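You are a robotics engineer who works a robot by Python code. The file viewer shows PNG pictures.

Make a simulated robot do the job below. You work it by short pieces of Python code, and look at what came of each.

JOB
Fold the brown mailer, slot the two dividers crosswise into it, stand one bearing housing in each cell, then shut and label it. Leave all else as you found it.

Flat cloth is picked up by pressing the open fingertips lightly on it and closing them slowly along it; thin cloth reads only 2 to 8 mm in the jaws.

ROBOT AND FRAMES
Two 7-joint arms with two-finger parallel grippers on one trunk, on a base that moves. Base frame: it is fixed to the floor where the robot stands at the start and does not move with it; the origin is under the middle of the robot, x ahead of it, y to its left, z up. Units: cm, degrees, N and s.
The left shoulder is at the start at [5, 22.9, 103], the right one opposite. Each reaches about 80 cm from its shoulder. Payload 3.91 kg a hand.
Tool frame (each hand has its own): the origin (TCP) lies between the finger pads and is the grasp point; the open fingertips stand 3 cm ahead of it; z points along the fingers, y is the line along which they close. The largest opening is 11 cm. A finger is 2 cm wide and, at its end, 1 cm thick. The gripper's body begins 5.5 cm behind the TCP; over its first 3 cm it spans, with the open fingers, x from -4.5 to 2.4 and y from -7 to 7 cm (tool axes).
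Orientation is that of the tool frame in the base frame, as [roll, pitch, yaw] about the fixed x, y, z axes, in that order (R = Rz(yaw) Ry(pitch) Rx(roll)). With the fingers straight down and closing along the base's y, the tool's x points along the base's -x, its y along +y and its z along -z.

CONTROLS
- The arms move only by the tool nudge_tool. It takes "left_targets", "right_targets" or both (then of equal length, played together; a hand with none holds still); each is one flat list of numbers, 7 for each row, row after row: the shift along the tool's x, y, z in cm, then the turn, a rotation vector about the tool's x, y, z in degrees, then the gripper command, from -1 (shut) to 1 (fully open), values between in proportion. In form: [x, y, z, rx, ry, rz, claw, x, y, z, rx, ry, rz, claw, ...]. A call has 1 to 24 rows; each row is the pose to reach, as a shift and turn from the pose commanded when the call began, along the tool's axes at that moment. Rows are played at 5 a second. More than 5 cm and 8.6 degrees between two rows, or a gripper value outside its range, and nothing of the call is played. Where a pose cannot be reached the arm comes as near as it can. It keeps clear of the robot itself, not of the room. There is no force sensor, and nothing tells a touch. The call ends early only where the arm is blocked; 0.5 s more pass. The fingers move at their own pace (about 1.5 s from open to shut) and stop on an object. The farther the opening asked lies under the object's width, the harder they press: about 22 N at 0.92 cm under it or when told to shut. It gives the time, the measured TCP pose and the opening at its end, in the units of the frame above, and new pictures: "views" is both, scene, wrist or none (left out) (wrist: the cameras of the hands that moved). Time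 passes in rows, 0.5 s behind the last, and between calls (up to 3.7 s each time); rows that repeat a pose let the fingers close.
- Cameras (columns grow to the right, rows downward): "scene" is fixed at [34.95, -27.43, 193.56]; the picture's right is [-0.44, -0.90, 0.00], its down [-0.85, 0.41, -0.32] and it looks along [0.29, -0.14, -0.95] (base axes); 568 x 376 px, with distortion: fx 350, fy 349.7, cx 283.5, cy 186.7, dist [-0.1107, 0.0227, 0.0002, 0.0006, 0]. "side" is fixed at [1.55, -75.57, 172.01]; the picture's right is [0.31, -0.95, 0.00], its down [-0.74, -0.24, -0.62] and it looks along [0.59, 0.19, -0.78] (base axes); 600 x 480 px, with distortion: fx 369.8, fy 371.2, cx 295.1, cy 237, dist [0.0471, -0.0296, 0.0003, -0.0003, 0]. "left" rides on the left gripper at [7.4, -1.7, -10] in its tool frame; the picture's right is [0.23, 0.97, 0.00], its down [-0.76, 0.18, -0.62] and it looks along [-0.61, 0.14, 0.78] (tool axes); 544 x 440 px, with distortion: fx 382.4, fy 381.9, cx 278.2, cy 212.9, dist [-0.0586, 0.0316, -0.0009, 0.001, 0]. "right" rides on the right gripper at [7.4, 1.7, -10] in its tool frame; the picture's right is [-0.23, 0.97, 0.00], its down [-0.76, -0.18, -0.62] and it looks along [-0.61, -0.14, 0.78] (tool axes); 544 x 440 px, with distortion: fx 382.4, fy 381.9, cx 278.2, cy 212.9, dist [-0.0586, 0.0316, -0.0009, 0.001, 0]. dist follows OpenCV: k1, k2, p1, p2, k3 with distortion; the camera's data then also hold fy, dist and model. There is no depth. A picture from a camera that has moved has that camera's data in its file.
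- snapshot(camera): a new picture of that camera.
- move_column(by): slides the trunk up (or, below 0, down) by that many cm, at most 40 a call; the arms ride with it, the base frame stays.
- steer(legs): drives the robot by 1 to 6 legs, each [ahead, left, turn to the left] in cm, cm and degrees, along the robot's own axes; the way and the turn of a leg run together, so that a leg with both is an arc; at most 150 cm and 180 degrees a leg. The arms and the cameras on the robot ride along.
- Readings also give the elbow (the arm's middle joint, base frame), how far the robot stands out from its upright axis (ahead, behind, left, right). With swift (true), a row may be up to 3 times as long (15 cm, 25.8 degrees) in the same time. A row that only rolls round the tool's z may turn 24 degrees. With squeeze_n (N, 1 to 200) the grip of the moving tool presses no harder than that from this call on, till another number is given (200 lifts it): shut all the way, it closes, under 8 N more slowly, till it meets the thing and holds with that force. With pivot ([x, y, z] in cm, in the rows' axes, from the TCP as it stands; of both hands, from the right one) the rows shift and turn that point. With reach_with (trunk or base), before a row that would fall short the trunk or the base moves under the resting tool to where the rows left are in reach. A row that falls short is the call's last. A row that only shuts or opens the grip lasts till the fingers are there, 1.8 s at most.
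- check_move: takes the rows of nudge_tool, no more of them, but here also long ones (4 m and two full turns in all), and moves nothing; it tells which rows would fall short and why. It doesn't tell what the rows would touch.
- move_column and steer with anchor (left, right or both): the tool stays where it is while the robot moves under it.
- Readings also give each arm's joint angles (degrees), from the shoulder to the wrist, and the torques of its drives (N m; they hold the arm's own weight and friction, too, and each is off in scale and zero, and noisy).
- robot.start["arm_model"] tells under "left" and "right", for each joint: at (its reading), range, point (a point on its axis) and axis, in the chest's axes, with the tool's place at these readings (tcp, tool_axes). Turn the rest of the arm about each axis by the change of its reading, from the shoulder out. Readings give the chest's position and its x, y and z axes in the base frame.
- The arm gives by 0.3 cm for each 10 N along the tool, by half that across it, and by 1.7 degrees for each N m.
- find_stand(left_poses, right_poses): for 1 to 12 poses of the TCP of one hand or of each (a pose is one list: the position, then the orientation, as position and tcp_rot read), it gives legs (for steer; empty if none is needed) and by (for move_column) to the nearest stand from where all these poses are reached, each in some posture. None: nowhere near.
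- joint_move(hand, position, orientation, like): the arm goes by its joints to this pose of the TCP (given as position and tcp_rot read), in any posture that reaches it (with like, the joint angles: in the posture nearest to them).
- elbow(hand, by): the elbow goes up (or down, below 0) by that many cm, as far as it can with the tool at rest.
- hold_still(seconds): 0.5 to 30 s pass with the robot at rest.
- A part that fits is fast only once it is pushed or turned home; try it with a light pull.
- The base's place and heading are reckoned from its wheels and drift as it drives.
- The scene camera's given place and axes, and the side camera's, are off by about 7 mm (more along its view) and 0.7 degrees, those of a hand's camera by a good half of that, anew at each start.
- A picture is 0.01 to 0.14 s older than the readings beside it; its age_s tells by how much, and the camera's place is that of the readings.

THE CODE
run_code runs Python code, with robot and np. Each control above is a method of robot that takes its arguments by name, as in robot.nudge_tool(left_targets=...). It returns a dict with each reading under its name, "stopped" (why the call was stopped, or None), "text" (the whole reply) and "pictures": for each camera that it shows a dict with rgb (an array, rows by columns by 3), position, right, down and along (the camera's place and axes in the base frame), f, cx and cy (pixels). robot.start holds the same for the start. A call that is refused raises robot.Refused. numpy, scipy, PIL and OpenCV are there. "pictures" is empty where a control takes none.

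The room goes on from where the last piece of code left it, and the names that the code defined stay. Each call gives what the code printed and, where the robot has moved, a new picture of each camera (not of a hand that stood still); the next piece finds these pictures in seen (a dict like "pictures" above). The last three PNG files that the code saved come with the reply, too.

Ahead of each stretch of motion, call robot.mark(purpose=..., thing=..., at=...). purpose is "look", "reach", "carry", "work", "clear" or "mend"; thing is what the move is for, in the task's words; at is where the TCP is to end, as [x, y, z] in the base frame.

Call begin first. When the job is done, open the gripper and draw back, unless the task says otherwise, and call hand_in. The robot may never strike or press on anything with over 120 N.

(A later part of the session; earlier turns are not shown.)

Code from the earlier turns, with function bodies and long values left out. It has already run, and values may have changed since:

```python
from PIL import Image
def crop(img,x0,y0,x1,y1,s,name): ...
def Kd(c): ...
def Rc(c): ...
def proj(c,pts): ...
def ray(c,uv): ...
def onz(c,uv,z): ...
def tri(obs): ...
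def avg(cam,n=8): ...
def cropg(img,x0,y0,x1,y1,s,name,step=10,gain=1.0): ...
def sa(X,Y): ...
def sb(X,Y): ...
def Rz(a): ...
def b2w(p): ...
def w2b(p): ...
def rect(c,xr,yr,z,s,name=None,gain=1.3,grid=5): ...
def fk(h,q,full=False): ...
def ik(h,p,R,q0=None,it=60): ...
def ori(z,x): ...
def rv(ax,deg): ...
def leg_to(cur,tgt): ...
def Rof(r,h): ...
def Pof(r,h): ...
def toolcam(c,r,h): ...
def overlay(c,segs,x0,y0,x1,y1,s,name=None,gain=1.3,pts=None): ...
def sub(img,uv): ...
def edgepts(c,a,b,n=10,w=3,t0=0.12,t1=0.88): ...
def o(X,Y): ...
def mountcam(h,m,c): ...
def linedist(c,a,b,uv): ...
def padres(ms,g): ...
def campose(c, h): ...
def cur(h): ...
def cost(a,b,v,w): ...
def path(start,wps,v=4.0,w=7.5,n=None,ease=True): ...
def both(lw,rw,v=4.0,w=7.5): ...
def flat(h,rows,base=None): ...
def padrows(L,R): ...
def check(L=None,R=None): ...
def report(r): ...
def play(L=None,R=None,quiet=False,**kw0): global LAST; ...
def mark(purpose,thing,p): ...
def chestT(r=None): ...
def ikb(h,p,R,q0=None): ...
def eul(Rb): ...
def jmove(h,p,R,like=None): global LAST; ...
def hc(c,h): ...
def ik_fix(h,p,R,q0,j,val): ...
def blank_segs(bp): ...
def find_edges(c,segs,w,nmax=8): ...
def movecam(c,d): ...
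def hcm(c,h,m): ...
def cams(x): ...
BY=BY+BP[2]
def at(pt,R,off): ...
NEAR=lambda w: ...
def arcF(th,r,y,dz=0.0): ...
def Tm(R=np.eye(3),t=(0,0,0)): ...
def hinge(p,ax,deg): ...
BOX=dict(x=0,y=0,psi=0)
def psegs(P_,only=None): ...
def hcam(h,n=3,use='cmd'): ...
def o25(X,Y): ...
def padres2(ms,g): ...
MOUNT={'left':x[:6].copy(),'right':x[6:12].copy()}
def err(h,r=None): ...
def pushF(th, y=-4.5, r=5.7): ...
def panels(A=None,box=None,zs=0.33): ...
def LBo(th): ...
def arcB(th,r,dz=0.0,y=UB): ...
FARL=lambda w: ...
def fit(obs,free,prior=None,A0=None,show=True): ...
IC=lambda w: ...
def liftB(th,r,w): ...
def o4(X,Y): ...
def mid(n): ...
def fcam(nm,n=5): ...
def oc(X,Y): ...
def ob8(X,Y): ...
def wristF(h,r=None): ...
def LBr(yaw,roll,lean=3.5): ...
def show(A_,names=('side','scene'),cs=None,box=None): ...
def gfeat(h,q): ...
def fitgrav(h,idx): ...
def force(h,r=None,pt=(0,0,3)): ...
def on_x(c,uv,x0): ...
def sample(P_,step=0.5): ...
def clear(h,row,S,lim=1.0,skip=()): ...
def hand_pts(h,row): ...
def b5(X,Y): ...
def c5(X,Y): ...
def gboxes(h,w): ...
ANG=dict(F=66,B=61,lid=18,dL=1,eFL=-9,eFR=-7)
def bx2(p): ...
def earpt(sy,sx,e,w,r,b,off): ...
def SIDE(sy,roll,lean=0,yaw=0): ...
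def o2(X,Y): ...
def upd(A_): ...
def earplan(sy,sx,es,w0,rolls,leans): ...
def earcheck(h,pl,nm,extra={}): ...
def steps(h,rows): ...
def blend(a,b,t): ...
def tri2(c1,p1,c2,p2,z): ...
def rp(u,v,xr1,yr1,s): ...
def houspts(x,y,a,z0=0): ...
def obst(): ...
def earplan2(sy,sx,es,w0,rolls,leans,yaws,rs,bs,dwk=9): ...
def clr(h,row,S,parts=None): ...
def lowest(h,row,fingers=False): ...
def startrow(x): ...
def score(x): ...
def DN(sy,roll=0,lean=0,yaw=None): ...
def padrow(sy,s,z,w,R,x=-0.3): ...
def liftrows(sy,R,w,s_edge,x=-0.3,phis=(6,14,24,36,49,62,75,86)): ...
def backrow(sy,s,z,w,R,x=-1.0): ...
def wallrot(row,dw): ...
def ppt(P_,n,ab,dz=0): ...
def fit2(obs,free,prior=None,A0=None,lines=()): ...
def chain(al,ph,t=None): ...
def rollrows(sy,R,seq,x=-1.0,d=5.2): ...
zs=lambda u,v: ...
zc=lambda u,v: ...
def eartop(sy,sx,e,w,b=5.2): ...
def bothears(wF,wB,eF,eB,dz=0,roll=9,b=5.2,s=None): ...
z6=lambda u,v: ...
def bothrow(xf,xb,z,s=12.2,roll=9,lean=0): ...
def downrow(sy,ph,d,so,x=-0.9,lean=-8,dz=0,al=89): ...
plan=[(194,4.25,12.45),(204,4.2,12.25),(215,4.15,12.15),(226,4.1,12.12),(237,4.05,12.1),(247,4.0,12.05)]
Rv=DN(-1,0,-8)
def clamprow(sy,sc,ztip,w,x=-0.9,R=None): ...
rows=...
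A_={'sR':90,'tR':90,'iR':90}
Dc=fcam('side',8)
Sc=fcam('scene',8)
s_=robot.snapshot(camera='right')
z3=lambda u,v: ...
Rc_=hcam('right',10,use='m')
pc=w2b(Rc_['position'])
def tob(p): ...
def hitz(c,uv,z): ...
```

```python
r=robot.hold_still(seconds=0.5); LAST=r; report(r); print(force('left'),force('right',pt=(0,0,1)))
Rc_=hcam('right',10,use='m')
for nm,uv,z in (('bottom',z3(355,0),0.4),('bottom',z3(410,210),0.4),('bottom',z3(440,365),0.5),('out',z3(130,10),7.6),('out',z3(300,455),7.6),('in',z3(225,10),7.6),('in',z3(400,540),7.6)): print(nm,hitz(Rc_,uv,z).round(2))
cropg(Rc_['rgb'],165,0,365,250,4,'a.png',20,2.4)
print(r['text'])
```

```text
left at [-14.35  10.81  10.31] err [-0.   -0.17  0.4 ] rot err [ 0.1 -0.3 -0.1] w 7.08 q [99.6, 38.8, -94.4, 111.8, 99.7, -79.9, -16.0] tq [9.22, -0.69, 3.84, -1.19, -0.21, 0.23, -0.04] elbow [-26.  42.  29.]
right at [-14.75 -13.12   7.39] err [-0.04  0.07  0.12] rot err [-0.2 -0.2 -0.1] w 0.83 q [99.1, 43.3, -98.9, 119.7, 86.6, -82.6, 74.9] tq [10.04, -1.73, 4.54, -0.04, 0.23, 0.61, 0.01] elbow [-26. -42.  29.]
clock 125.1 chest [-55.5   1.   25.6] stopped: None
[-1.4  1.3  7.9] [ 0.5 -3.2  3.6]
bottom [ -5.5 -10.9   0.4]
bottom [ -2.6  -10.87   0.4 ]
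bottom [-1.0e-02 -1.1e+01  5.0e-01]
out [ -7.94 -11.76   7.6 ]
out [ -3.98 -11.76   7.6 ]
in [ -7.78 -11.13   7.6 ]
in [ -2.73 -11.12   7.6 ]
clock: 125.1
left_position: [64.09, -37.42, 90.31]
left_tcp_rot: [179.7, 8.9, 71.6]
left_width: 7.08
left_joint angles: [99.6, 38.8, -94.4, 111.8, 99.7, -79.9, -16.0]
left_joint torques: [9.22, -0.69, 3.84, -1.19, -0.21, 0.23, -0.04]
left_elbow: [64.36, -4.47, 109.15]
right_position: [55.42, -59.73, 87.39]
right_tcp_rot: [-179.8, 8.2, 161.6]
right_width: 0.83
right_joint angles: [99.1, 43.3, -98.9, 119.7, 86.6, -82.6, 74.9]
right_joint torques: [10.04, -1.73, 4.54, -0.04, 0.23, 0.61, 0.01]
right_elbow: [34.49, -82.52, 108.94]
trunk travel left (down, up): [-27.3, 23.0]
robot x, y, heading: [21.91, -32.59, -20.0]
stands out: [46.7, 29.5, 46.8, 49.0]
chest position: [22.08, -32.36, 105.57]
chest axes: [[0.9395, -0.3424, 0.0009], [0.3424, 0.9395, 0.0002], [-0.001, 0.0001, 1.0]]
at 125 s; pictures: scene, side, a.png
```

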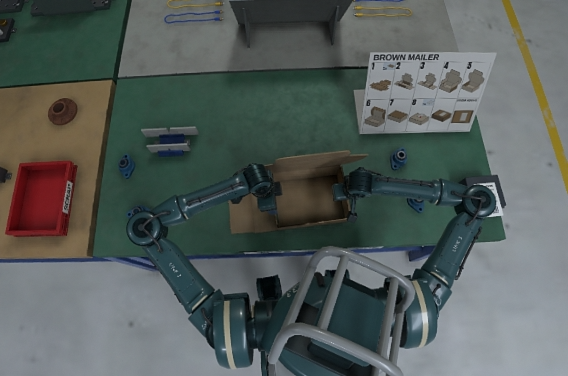

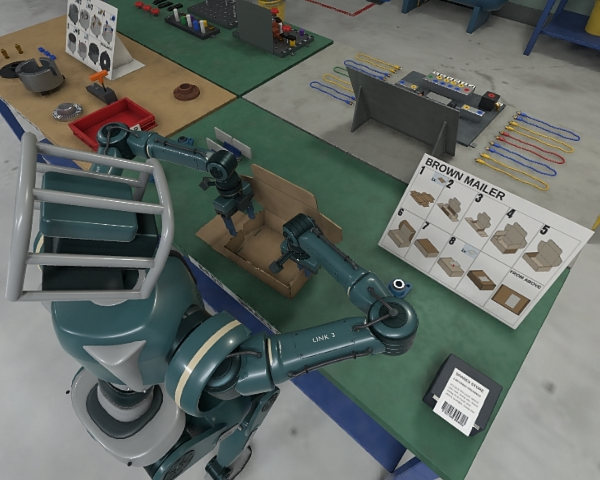

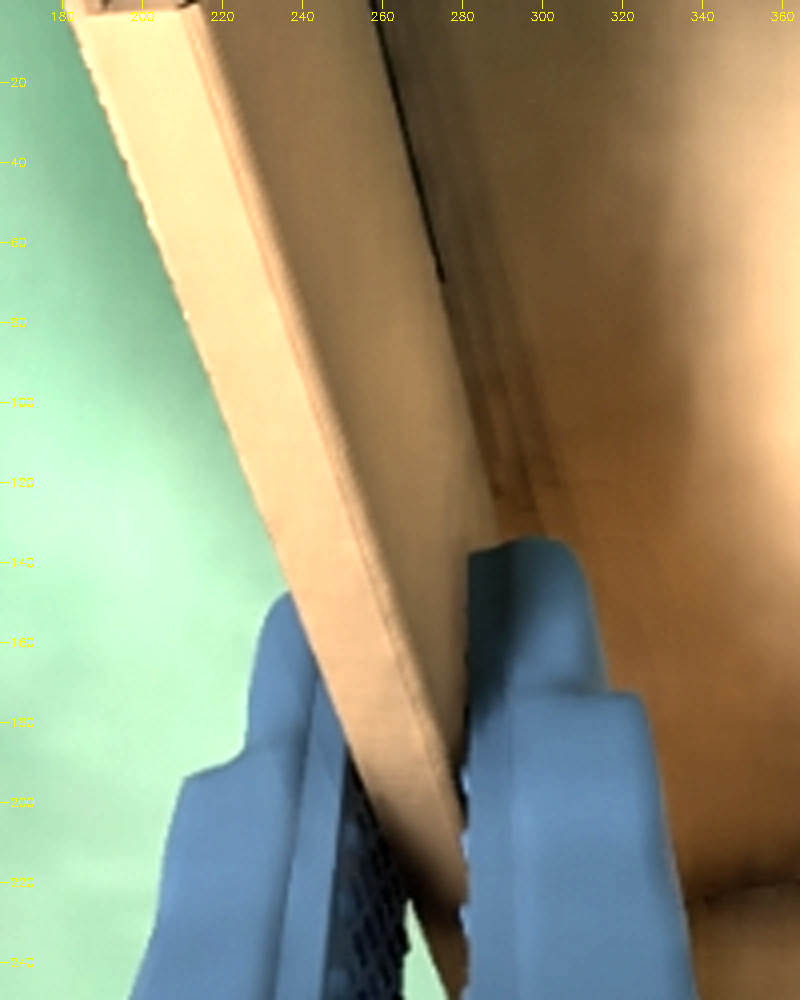

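```python
p,R,_=cur('right')
mark('work','brown mailer: press the right side top down, tabs into slots',p+[0,0,-1])
r=play(R=[(p+[0,0,-0.5],R,0),(p+[0,0,-1.1],R,0),(p+[0,0,-1.1],R,0)]); print(force('right',pt=(0,0,1)))
r=play(R=[(p+[0,0,-0.3],R,0),(p+[0,0,0.1],R,2.6),(p+[0,0,0.1],R,2.6)]); print(force('right',pt=(0,0,1)))
Rc_=hcam('right',10,use='m')
cropg(Rc_['rgb'],165,0,365,250,4,'a.png',20,2.4)
Dc=fcam('side',8); Sc=fcam('scene',8)
Image.fromarray(np.hstack([overlay(Dc,[],250,230,330,310,11,None,1.9),overlay(Sc,[],295,155,375,235,11,None,2.0)])).save('b.png')
```

```text
left at [-14.37  10.81  10.31] err [-0.02 -0.17  0.4 ] rot err [ 0.  -0.4 -0.2] w 7.1 q [99.5, 38.8, -94.5, 111.7, 99.6, -79.8, -16.1] tq [9.59, -0.84, 4.15, -0.63, 0.17, 0.02, -0.02] elbow [-25.  42.  29.]
right at [-14.76 -13.13   7.36] err [-0.05  0.05  1.19] rot err [-0.1 -0.5 -0.2] w 0.83 q [98.8, 43.4, -98.8, 119.7, 86.1, -82.5, 75.0] tq [3.22, -2.37, -1.41, 0.29, 0.42, 1.13, 0.04] elbow [-27. -41.  29.]
clock 126.0 chest [-55.7   0.9  25.3] stopped: None
[-2.5 -5.9 26.4]
left at [-14.39  10.8   10.35] err [-0.04 -0.19  0.44] rot err [-0.1 -0.1 -0.2] w 7.09 q [99.5, 38.8, -94.4, 111.7, 99.9, -80.0, -16.2] tq [9.4, -1.18, 4.16, -1.17, -0.1, 0.14, -0.08] elbow [-25.  42.  29.]
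right at [-14.73 -13.08   7.4 ] err [-0.02  0.11  0.03] rot err [ 0.  -0.  -0.2] w 2.68 q [98.9, 43.3, -98.4, 119.7, 86.7, -82.7, 74.9] tq [11.51, 1.23, 4.71, -0.52, -0.12, -0.32, -0.03] elbow [-27. -41.  29.]
clock 127.0 chest [-55.4   0.9  25.5] stopped: None
[0.3 1.9 0. ]
at 127 s; pictures: scene, right, side, a.png, b.png
```

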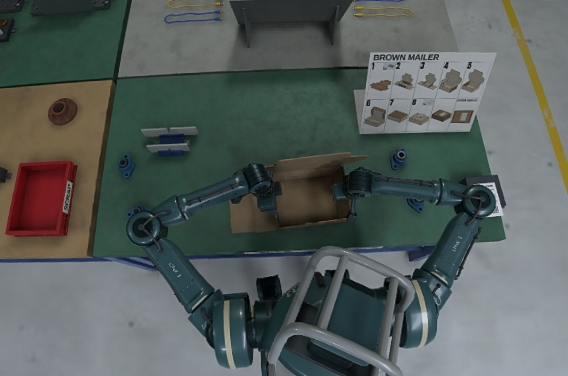

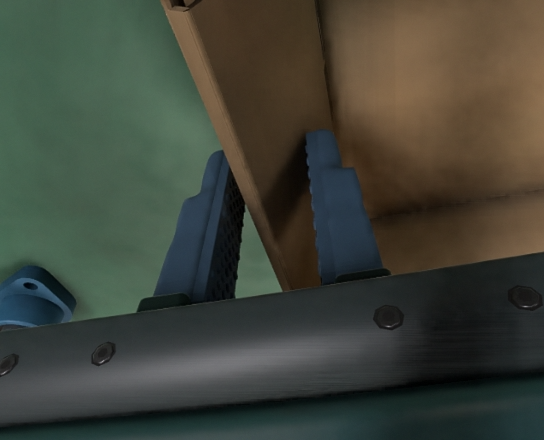

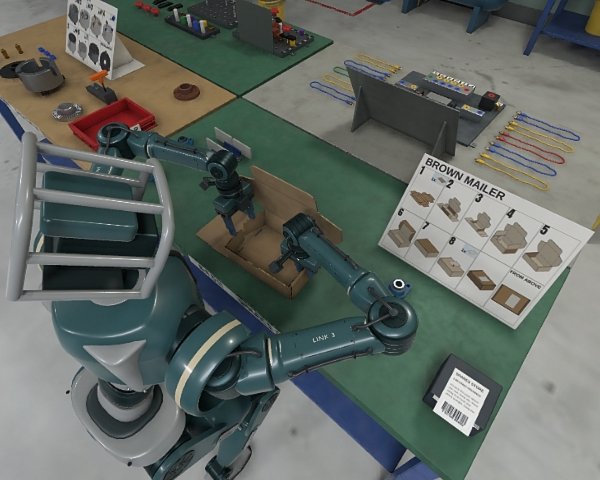

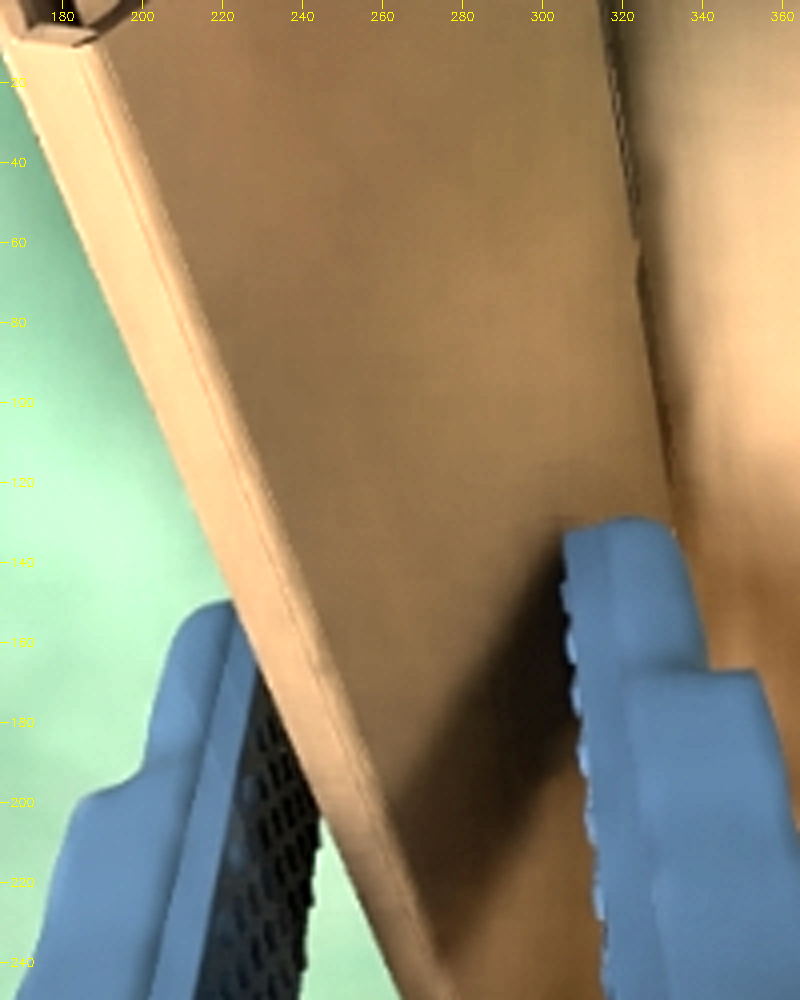

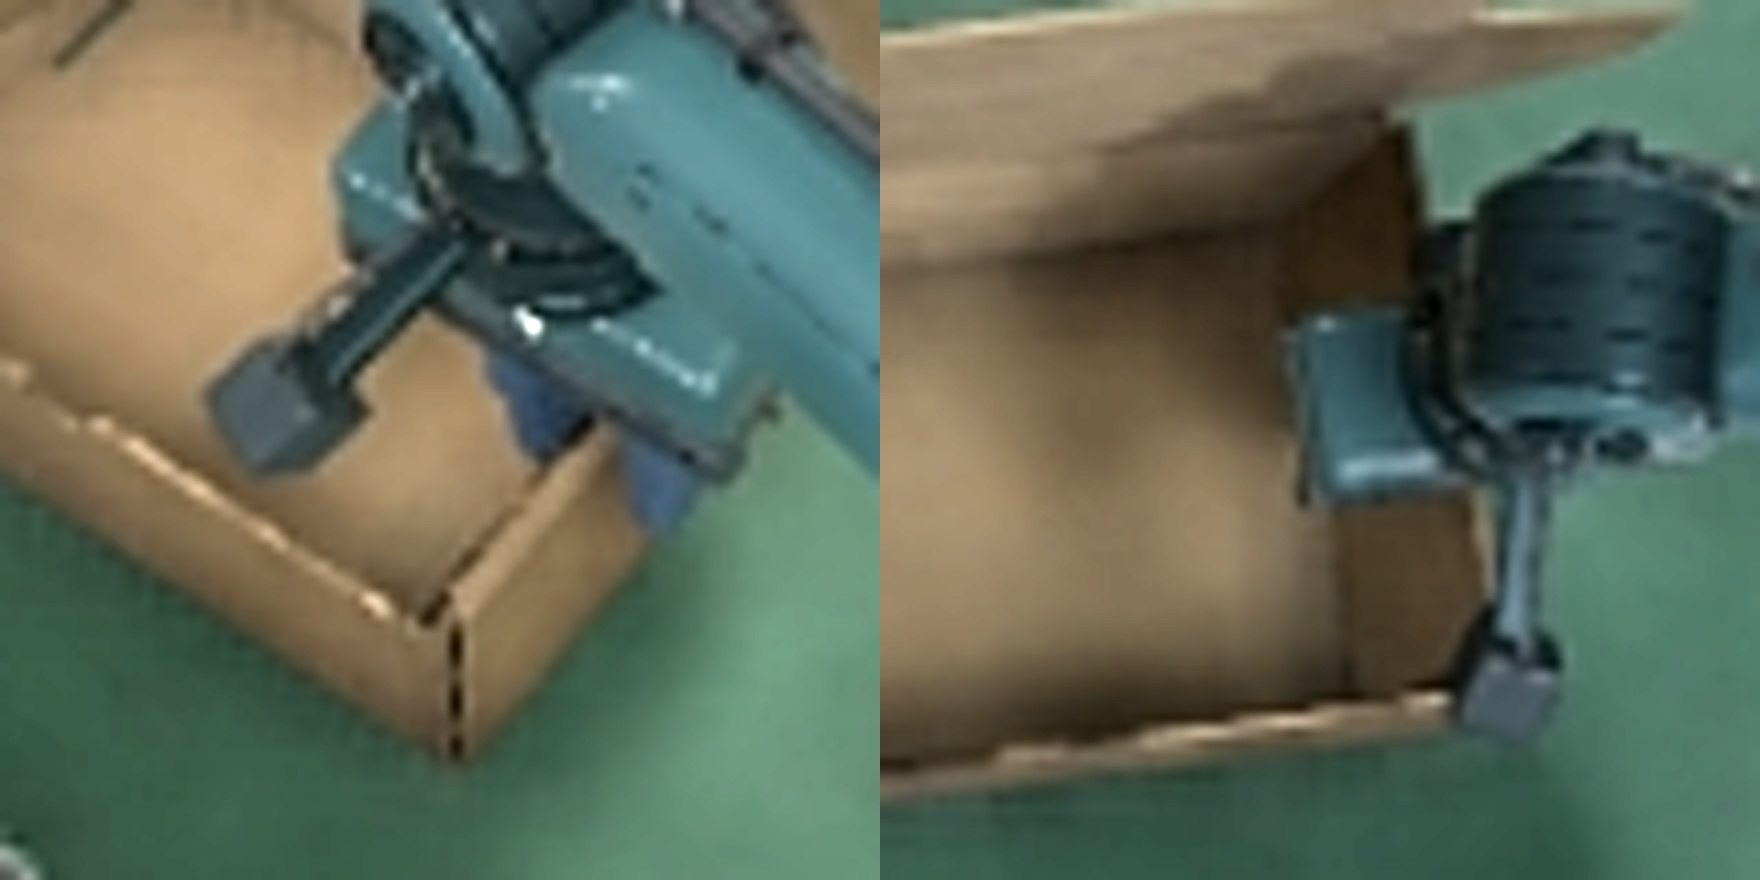

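```python
def hitx(c,uv,x):
    d=Rz(BOX['psi']).T@Rz(BY).T@ray(c,uv)[0]; p=tob(w2b(c['position'])); return p+d*(x-p[0])/d[0]
for nm,uv in (('clamped strip outer',(186,3.6)),('clamped strip inner',(209.5,2.6)),('clamped wall top',(214,1.7)),('now outer',(168,9.2)),('now inner',(185.5,11.5)),('now wall',(194.5,3))):
    print(nm,[hitx(Rc_,uv,x).round(2) for x in (-7.9,-7.95,-8.0)])
cropg(Rc_['rgb'],150,0,230,40,14,'a.png',10,2.0)
cropg(Rc_['rgb'],290,0,350,80,12,'b.png',10,3.0);
```

```text
clamped strip outer [array([ -7.9 , -11.74,   7.37]), array([ -7.95, -11.69,   7.56]), array([ -8.  , -11.64,   7.75])]
clamped strip inner [array([ -7.9 , -11.16,   7.75]), array([ -7.95, -11.12,   7.94]), array([ -8.  , -11.09,   8.13])]
clamped wall top [array([ -7.9 , -11.06,   7.78]), array([ -7.95, -11.03,   7.96]), array([ -8.  , -10.99,   8.15])]
now outer [array([ -7.9 , -12.15,   7.4 ]), array([ -7.95, -12.09,   7.6 ]), array([ -8.  , -12.03,   7.79])]
now inner [array([ -7.9 , -11.67,   7.91]), array([ -7.95, -11.62,   8.09]), array([ -8.  , -11.57,   8.27])]
now wall [array([ -7.9 , -11.53,   7.49]), array([ -7.95, -11.48,   7.69]), array([ -8.  , -11.44,   7.88])]
at 127 s; pictures: a.png, b.png
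```

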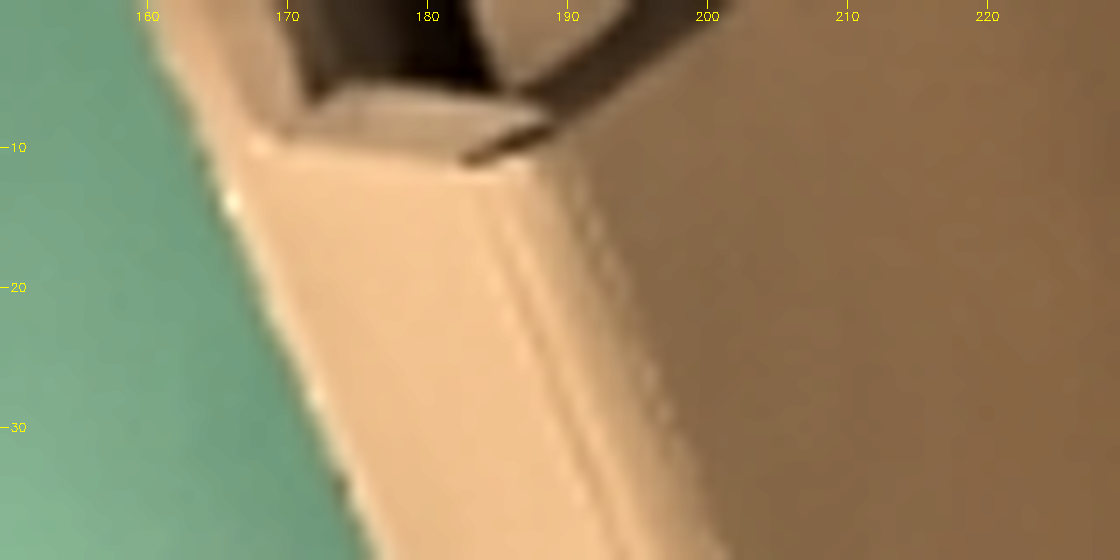

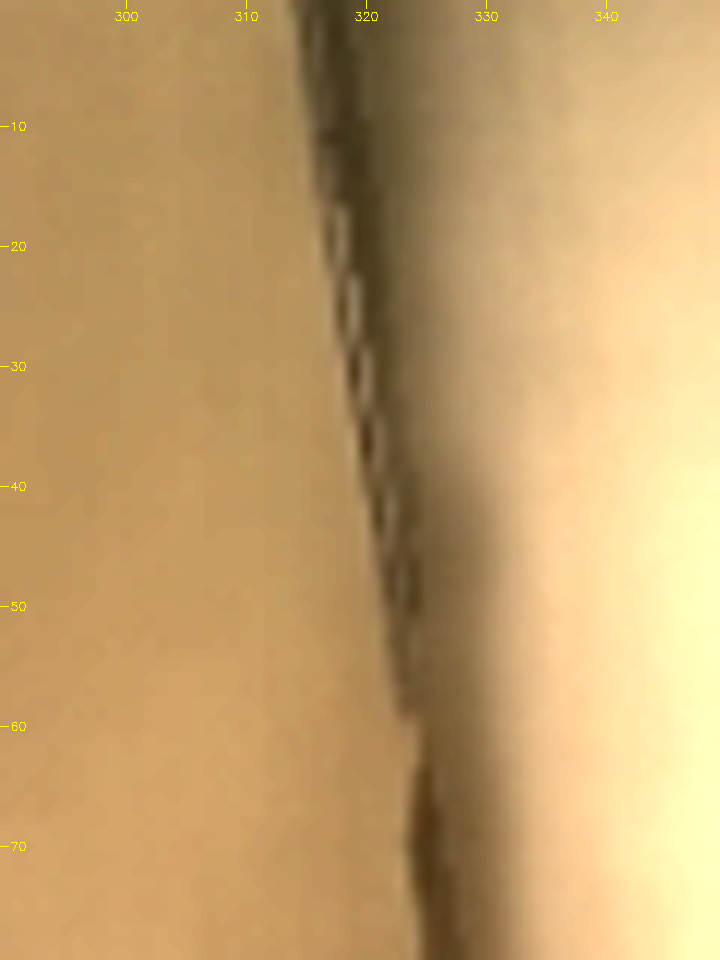

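```python
print(robot.start['arm_model']['right'] if False else [j['range'] for j in robot.start['arm_model']['right']['joints']] if 'joints' in robot.start['arm_model']['right'] else robot.start['arm_model']['right'].keys())
ANG.update(sR=90,tR=60,iR=120,eBR=90,eFR=90)
def railrow(sy,xe,ze,lam,w,sc=11.47):
    R=DN(sy,0,-lam); return (at(bx2([xe,sy*sc,ze]),R,[2.4,0,-5.55]),R,w)
S={**sample(panels()),'L':hand_pts('left',cur('left'))}
for xe in (-4,-2,0):
  for lam in (28,31):
    row=railrow(-1,xe,7.7,lam,0.85); q,er,_,el,mg=ikb('right',row[0],row[1]); print(xe,lam,row[0].round(2),round(mg),round(er,2),np.round(q),el.round(0),round(lowest('right',row,True),2),clear('right',row,S,1.0))
row=railrow(-1,-3.5,7.7,31,0.85); check(R=path('right',[row]))
# rail edge in the tool frame, from the picture
m=mountcam('right',MOUNT['right'],Rc_)
Dc=fcam('side',10); Sc=fcam('scene',10)
def boxsegs(row,lo,hi):
    p,R,_=row; V=lambda x,y,z: b2w(p+R@np.array([x,y,z])); s=[]
    for x in (lo[0],hi[0]):
        for y in (lo[1],hi[1]): s.append((V(x,y,lo[2]),V(x,y,hi[2])))
        for z in (lo[2],hi[2]): s.append((V(x,lo[1],z),V(x,hi[1],z)))
    for y in (lo[1],hi[1]):
        for z in (lo[2],hi[2]): s.append((V(lo[0],y,z),V(hi[0],y,z)))
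    return s
rowm=(w2b(Pof(LAST,'right')),Rz(BY).T@Rof(LAST,'right'),2.68)
sg=sum([boxsegs(rowm,lo,hi) for nm,lo,hi in gboxes('right',2.68) if nm in('rail','cam')],[])
Image.fromarray(np.hstack([overlay(Dc,sg,250,230,330,310,11,None,1.9),overlay(Sc,sg,305,155,385,235,11,None,2.0)])).save('b.png')
```

```text
dict_keys(['at', 'range', 'point', 'axis', 'slides', 'tcp', 'tool_axes'])
-4 28 [-12.67 -13.09   3.93] 16 0.0 [ 83.  46. -92. 128.  54. -83.  83.] [-28. -43.  22.] 0.74 f+/base:0.4 f-/base:0.4 cam/F:0.9 f+/eFR:0.3 f-/eFR:0.6 rail/eFR:0.4 f+/eBR:0.3 f-/eBR:0.6 f+/sR:0.6 f-/sR:0.3 rail/sR:0.1 cam/sR:1.0 f+/iR:0.3 f-/iR:0.5 rail/iR:-0.1 motor/iR:0.9 cam/iR:0.9
-4 31 [-12.47 -13.08   4.18] 15 0.0 [ 81.  46. -92. 129.  50. -84.  84.] [-28. -43.  22.] 1.02 f+/base:0.7 f-/base:0.7 cam/F:0.6 f+/eFR:0.3 f-/eFR:0.6 rail/eFR:0.4 cam/eFR:0.8 f+/eBR:0.3 f-/eBR:0.6 f+/sR:0.6 f-/sR:0.3 rail/sR:0.1 cam/sR:0.8 f+/iR:0.3 f-/iR:0.5 rail/iR:-0.1 cam/iR:0.8
-2 28 [-10.67 -13.02   3.93] 20 0.0 [ 82.  45. -91. 124.  54. -82.  80.] [-27. -42.  22.] 0.74 f+/base:0.4 f-/base:0.4 cam/F:-0.1 rail/eFR:0.9 cam/eFR:0.1 f+/eBR:0.3 f-/eBR:0.6 f+/sR:0.6 f-/sR:0.3 rail/sR:0.1 cam/sR:0.0 f+/iR:0.3 f-/iR:0.5 rail/iR:-0.1 motor/iR:0.9 cam/iR:0.0
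-2 31 [-10.48 -13.01   4.18] 19 0.0 [ 81.  45. -91. 125.  50. -82.  81.] [-27. -43.  22.] 1.02 f+/base:0.7 f-/base:0.7 cam/F:-0.4 rail/eFR:0.9 cam/eFR:-0.2 f+/eBR:0.3 f-/eBR:0.6 f+/sR:0.6 f-/sR:0.3 rail/sR:0.1 cam/sR:-0.3 f+/iR:0.3 f-/iR:0.5 rail/iR:-0.1 cam/iR:-0.3
0 28 [ -8.67 -12.95   3.93] 25 0.0 [ 82.  44. -90. 119.  55. -81.  77.] [-27. -42.  22.] 0.74 f+/base:0.4 f-/base:0.4 cam/F:-0.1 cam/eFR:-0.4 f+/eBR:0.3 f-/eBR:0.6 f+/sR:0.6 f-/sR:0.3 rail/sR:0.1 cam/sR:-0.4 f+/iR:0.3 f-/iR:0.5 rail/iR:-0.1 motor/iR:0.9 cam/iR:-0.7
0 31 [ -8.48 -12.95   4.18] 23 0.0 [ 81.  44. -90. 121.  51. -81.  78.] [-27. -42.  22.] 1.02 f+/base:0.7 f-/base:0.7 cam/F:-0.3 cam/eFR:-0.7 f+/eBR:0.3 f-/eBR:0.6 f+/sR:0.6 f-/sR:0.3 rail/sR:0.1 cam/sR:-0.4 f+/iR:0.3 f-/iR:0.5 rail/iR:-0.1 cam/iR:-0.7
5 rows: every row is in reach
at 127 s; pictures: scene, side, b.png
```

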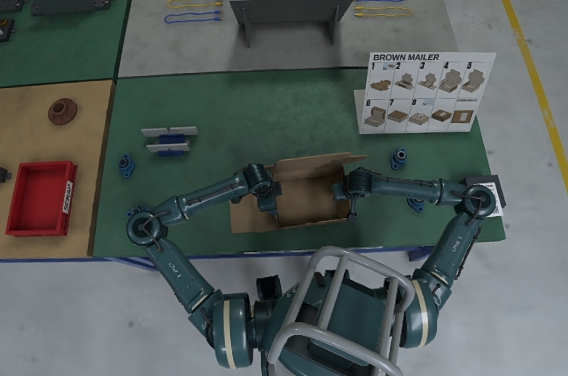

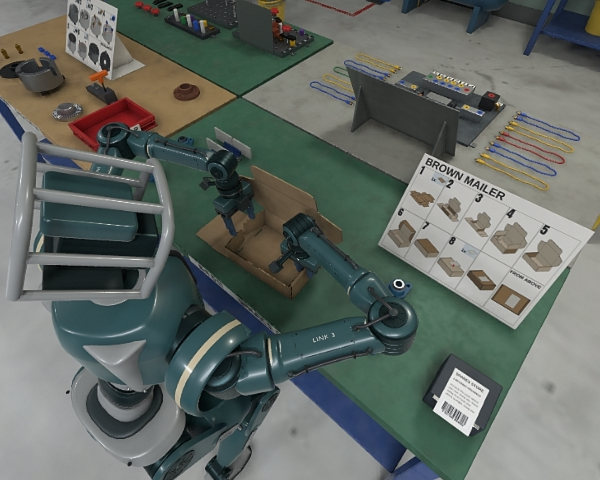

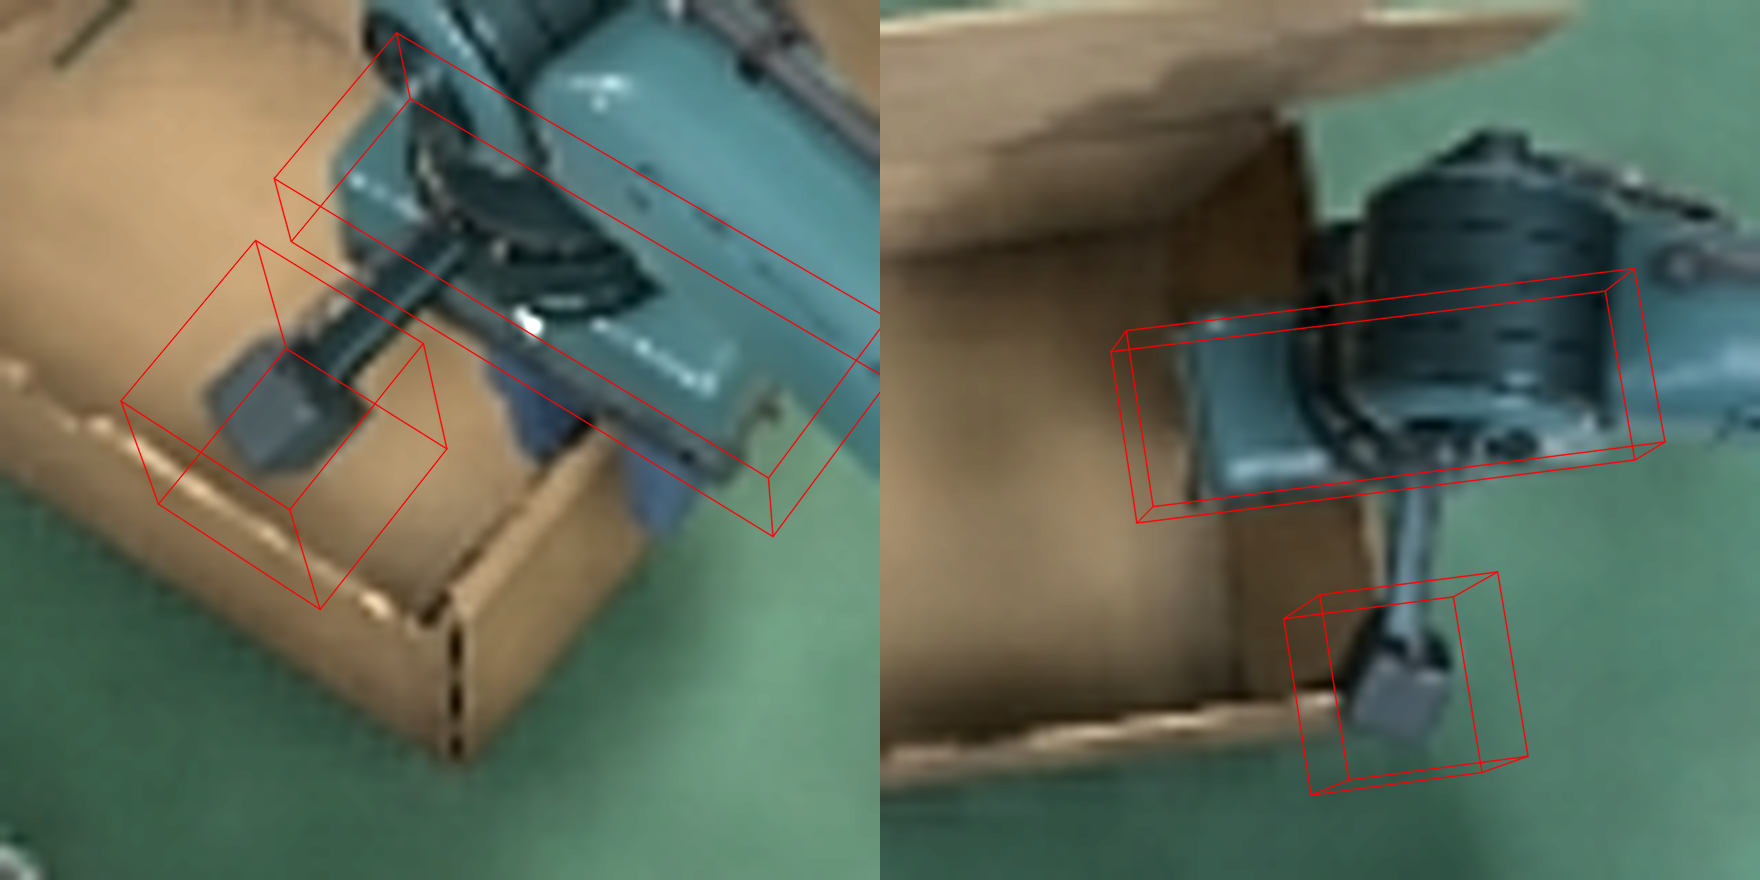

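```python
p0,R0,w0=cur('right')
tg=railrow(-1,-5.5,8.3,31,0.9)
print(tg[0],ikb('right',tg[0],tg[1])[4])
tip0=p0+R0@[0,0,3.05]; tip1=tg[0]+tg[1]@[0,0,3.05]; rows=[]
for t,w in ((0.15,2.3),(0.4,1.95),(0.65,1.6),(0.87,1.25),(1,0.9),(1,0),(1,0)):
    R=blend(R0,tg[1],t); rows.append((at(tip0+(tip1-tip0)*t,R,[0,0,3.05]),R,w))
print(steps('right',rows)); check(R=rows)
mark('mend','brown mailer: right tabs had not clicked; clamp the inner wall again, deeper',rows[-1][0])
r=play(R=rows,squeeze_n=14)
def edgez(h): return tob(w2b(Pof(LAST,h))+Rz(BY).T@Rof(LAST,h)@[2.4,0,-5.55]).round(2)
print(force('left'),force('right',pt=(0,0,1)),edgez('right'))
Rc_=hcam('right',6,use='m'); overlay(Rc_,psegs(panels()),0,0,544,440,2,'a.png',1.8)
Dc=fcam('side',8); Sc=fcam('scene',8); show({},names=('side',))
```

```text
[-13.97370506 -13.13324119   4.77881286] 11.498165615227151
[(0.4, 3.5), (0.6, 5.7), (0.7, 5.8), (0.6, 5.1), (0.4, 3.0), (0.0, 0.0), (0.0, 0.0)]
7 rows: every row is in reach
left at [-14.39  10.75  10.33] err [-0.04 -0.23  0.42] rot err [-0.1 -0.1 -0.3] w 7.09 q [99.7, 38.8, -94.3, 111.5, 100.2, -80.1, -16.3] tq [9.4, -0.83, 3.91, -0.84, 0.11, 0.0, 0.01] elbow [-25.  42.  29.]
right at [-14.05 -13.15   5.21] err [-0.07 -0.02  0.43] rot err [ 0.1 -0.2  0.1] w 0.98 q [96.3, 46.2, -105.2, 133.0, 54.0, -78.0, 91.3] tq [7.34, -1.09, 3.21, -0.3, -0.18, 0.94, 0.17] elbow [-27. -43.  27.]
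clock 128.7 chest [-55.6   0.8  25.2] stopped: None
[0.4 0.6 6.8] [-3.6 -4.8  9. ] [ -5.59 -11.5    8.71]
at 129 s; pictures: scene, right, side, a.png, b.png
```

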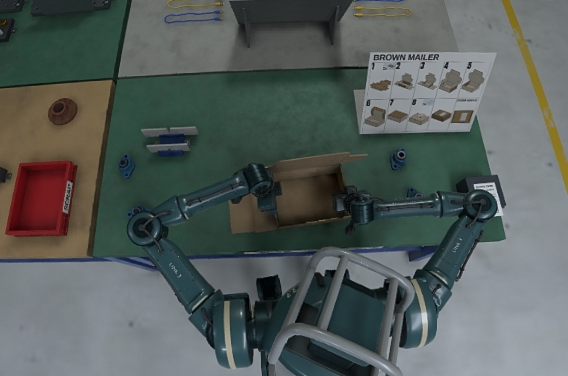

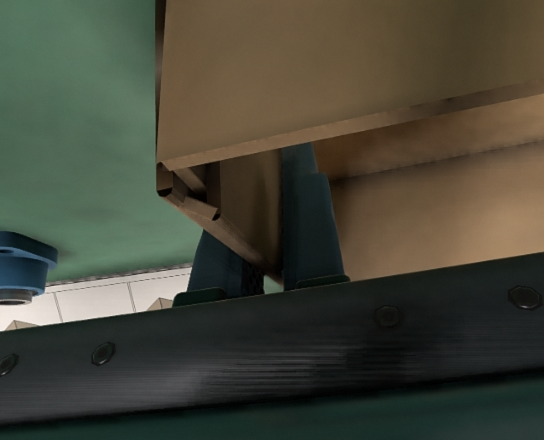

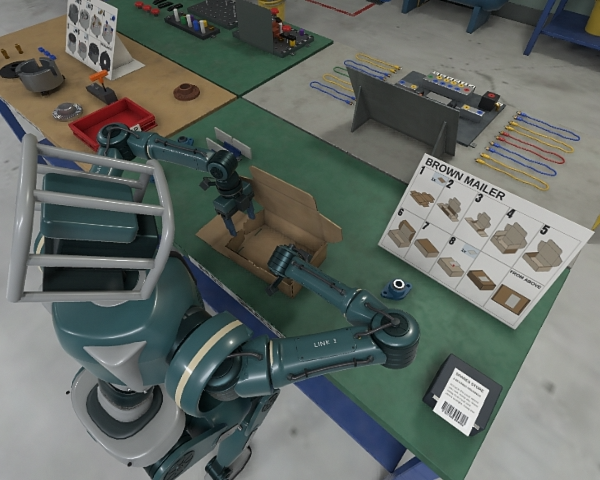

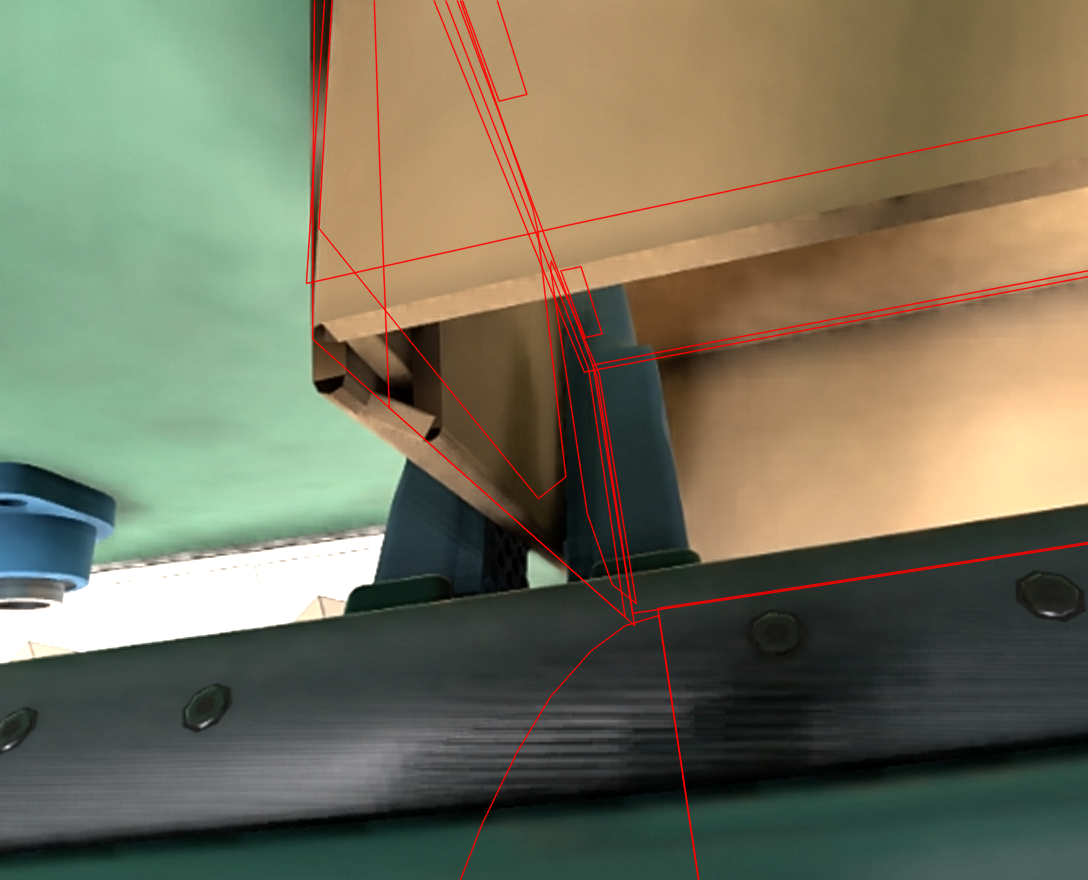

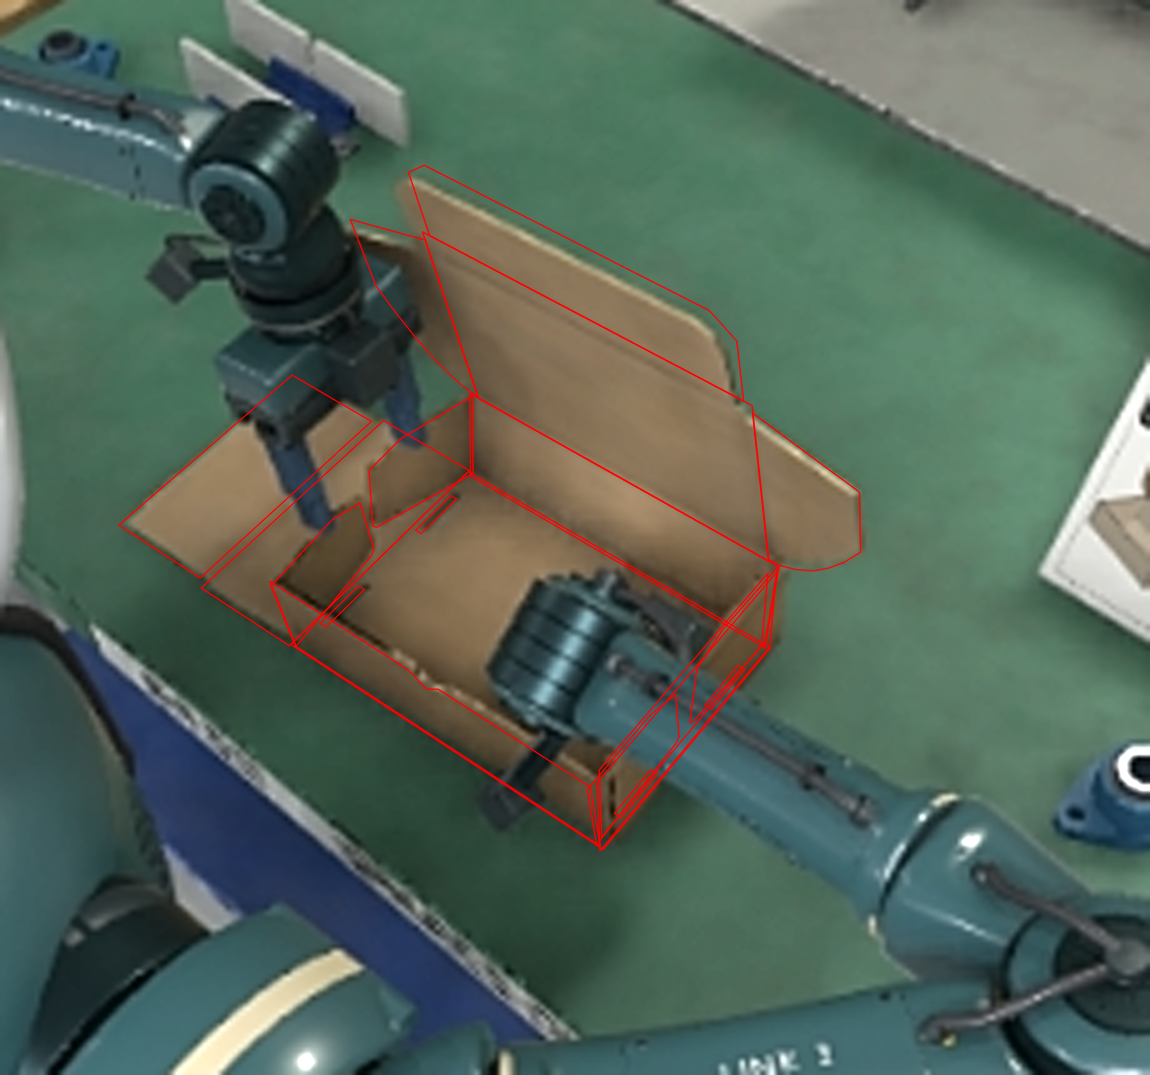

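```python
rows=[railrow(-1,-5.5,z,31,w) for z,w in ((7.95,1.3),(7.7,1.3),(7.6,0),(7.5,0),(7.3,0),(6.8,0),(6.3,0),(6.2,0))]
mark('work','brown mailer: press the right side top down, tabs into slots',rows[-1][0])
r=play(R=rows,squeeze_n=14)
print(force('left'),force('right',pt=(2.4,0,-5.5)),edgez('right'))
Rc_=hcam('right',6,use='m'); overlay(Rc_,[],110,100,370,320,4,'a.png',1.9);
```

```text
left at [-14.41  10.79  10.31] err [-0.07 -0.2   0.4 ] rot err [-0.2 -0.2 -0.2] w 7.09 q [99.6, 38.8, -94.3, 111.4, 100.1, -80.1, -16.4] tq [9.71, -1.05, 4.33, 0.1, 0.48, -0.17, 0.02] elbow [-25.  42.  29.]
right at [-14.01 -13.29   4.16] err [-0.03 -0.16  1.48] rot err [ 0.2 -0.5  0.2] w 0.95 q [94.4, 46.1, -105.8, 132.4, 51.7, -77.5, 91.6] tq [-1.35, -3.47, -4.7, 0.1, 2.32, 1.69, 0.18] elbow [-27. -43.  26.]
clock 131.0 chest [-55.7   0.9  25.1] stopped: None
[2.3 0.1 4.8] [  4.9 -11.2  38.6] [ -5.57 -11.66   7.64]
at 132 s; pictures: scene, right, side, a.png
```

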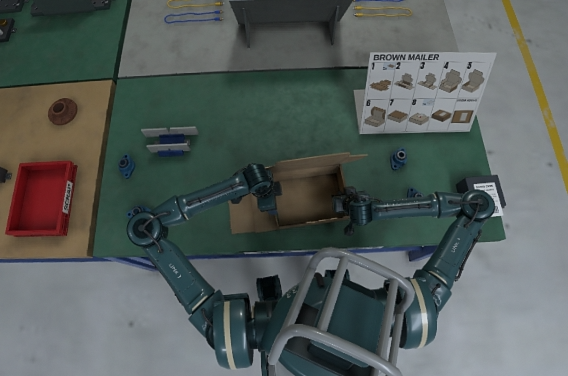

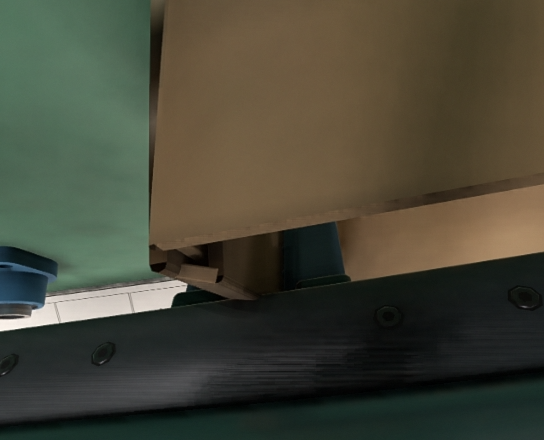

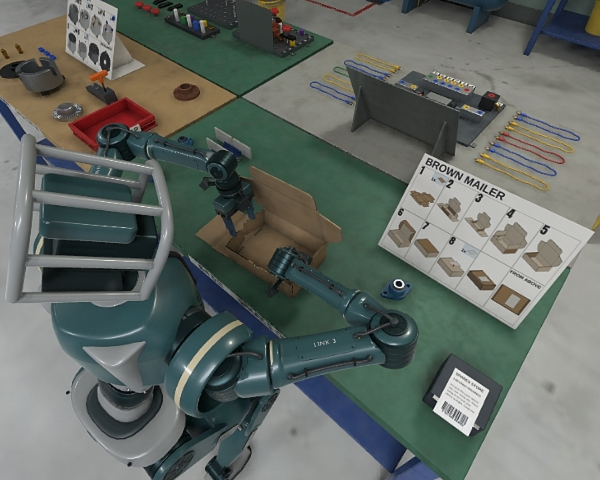

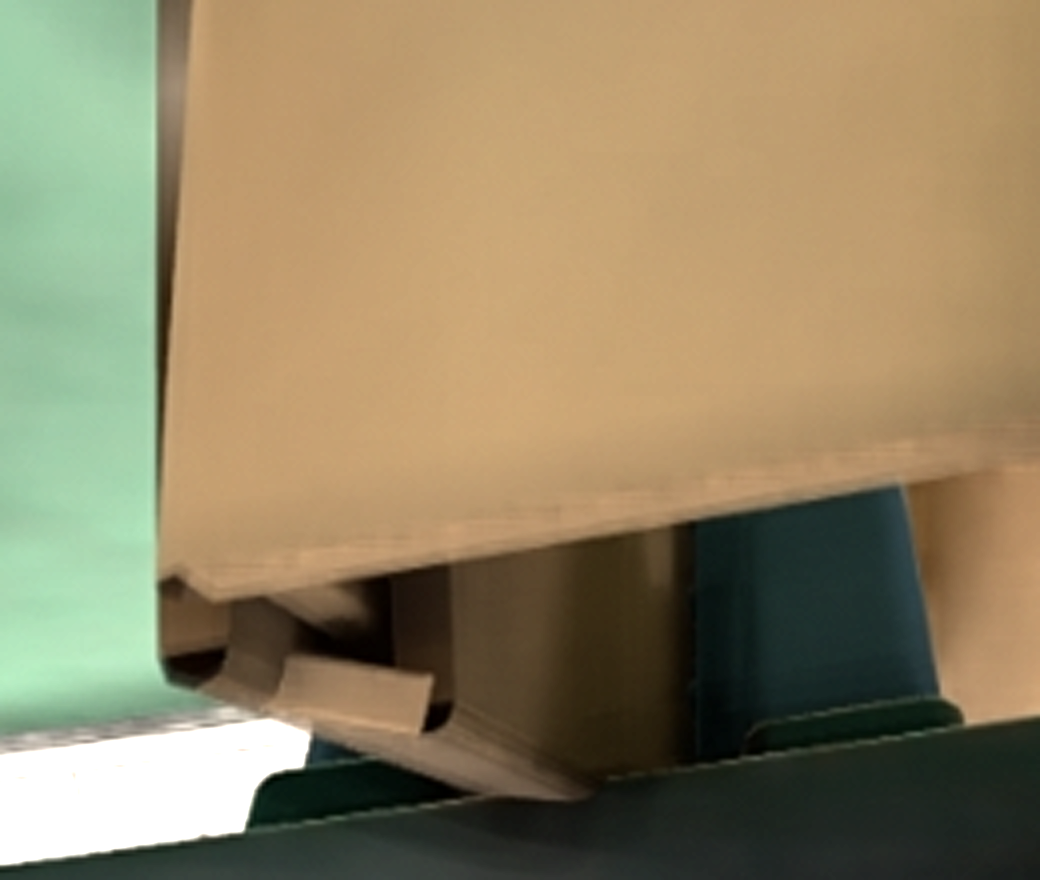

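```python
rows=[railrow(-1,-5.5,z,31,w) for z,w in ((6.2,0),(6.1,0),(5.9,0),(5.8,0))]
r=play(R=rows,squeeze_n=200)
print(force('left'),force('right',pt=(2.4,0,-5.5)),edgez('right'))
Rc_=hcam('right',6,use='m'); overlay(Rc_,[],110,100,370,320,4,'a.png',1.9);
```

```text
left at [-14.44  10.8   10.32] err [-0.09 -0.19  0.41] rot err [-0.2 -0.2 -0.2] w 7.1 q [99.6, 38.8, -94.3, 111.4, 100.1, -80.1, -16.4] tq [9.46, -1.28, 4.47, 0.12, 0.43, -0.1, -0.03] elbow [-25.  42.  29.]
right at [-14.02 -13.27   4.16] err [-0.04 -0.13  1.88] rot err [-0.1 -0.1  0.2] w 0.9 q [94.3, 45.9, -105.7, 132.0, 52.2, -77.5, 91.1] tq [-3.64, -3.01, -5.65, -0.5, 2.15, 2.06, 0.04] elbow [-27. -43.  26.]
clock 133.3 chest [-55.7   1.   25.1] stopped: None
[2.1 0.4 4.7] [  1.7 -13.5  44.8] [ -5.55 -11.61   7.67]
at 133 s; pictures: scene, side, a.png
```

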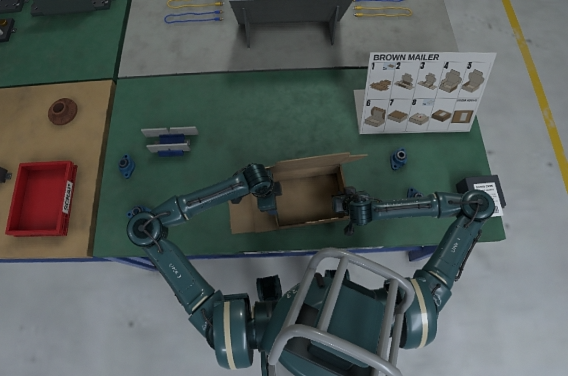

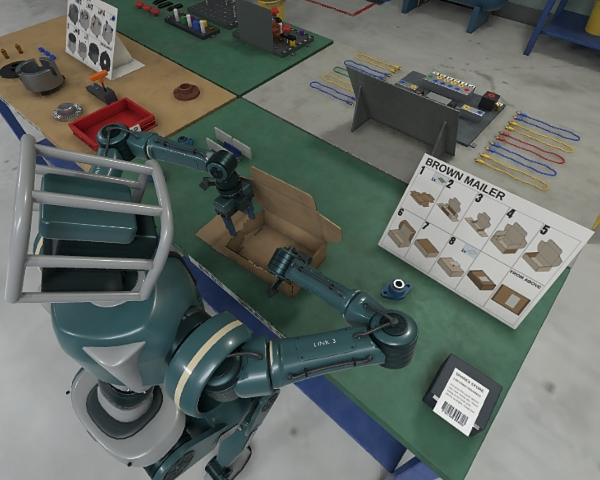

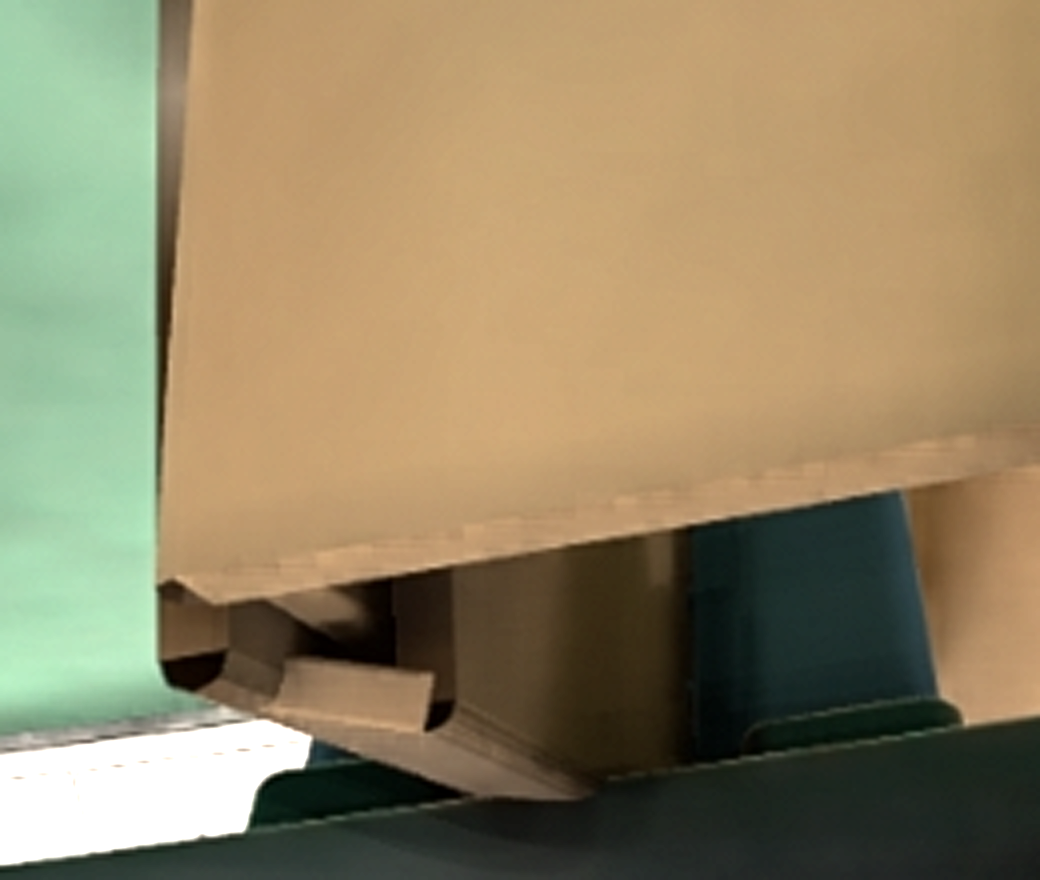

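```python
Lc_=hcam('left',6,use='m'); overlay(Lc_,psegs(panels()),0,0,544,440,2,'a.png',1.7)
Dc=fcam('side',8); Sc=fcam('scene',8); show({})
```

```text
at 133 s; pictures: a.png, b.png, c.png
```

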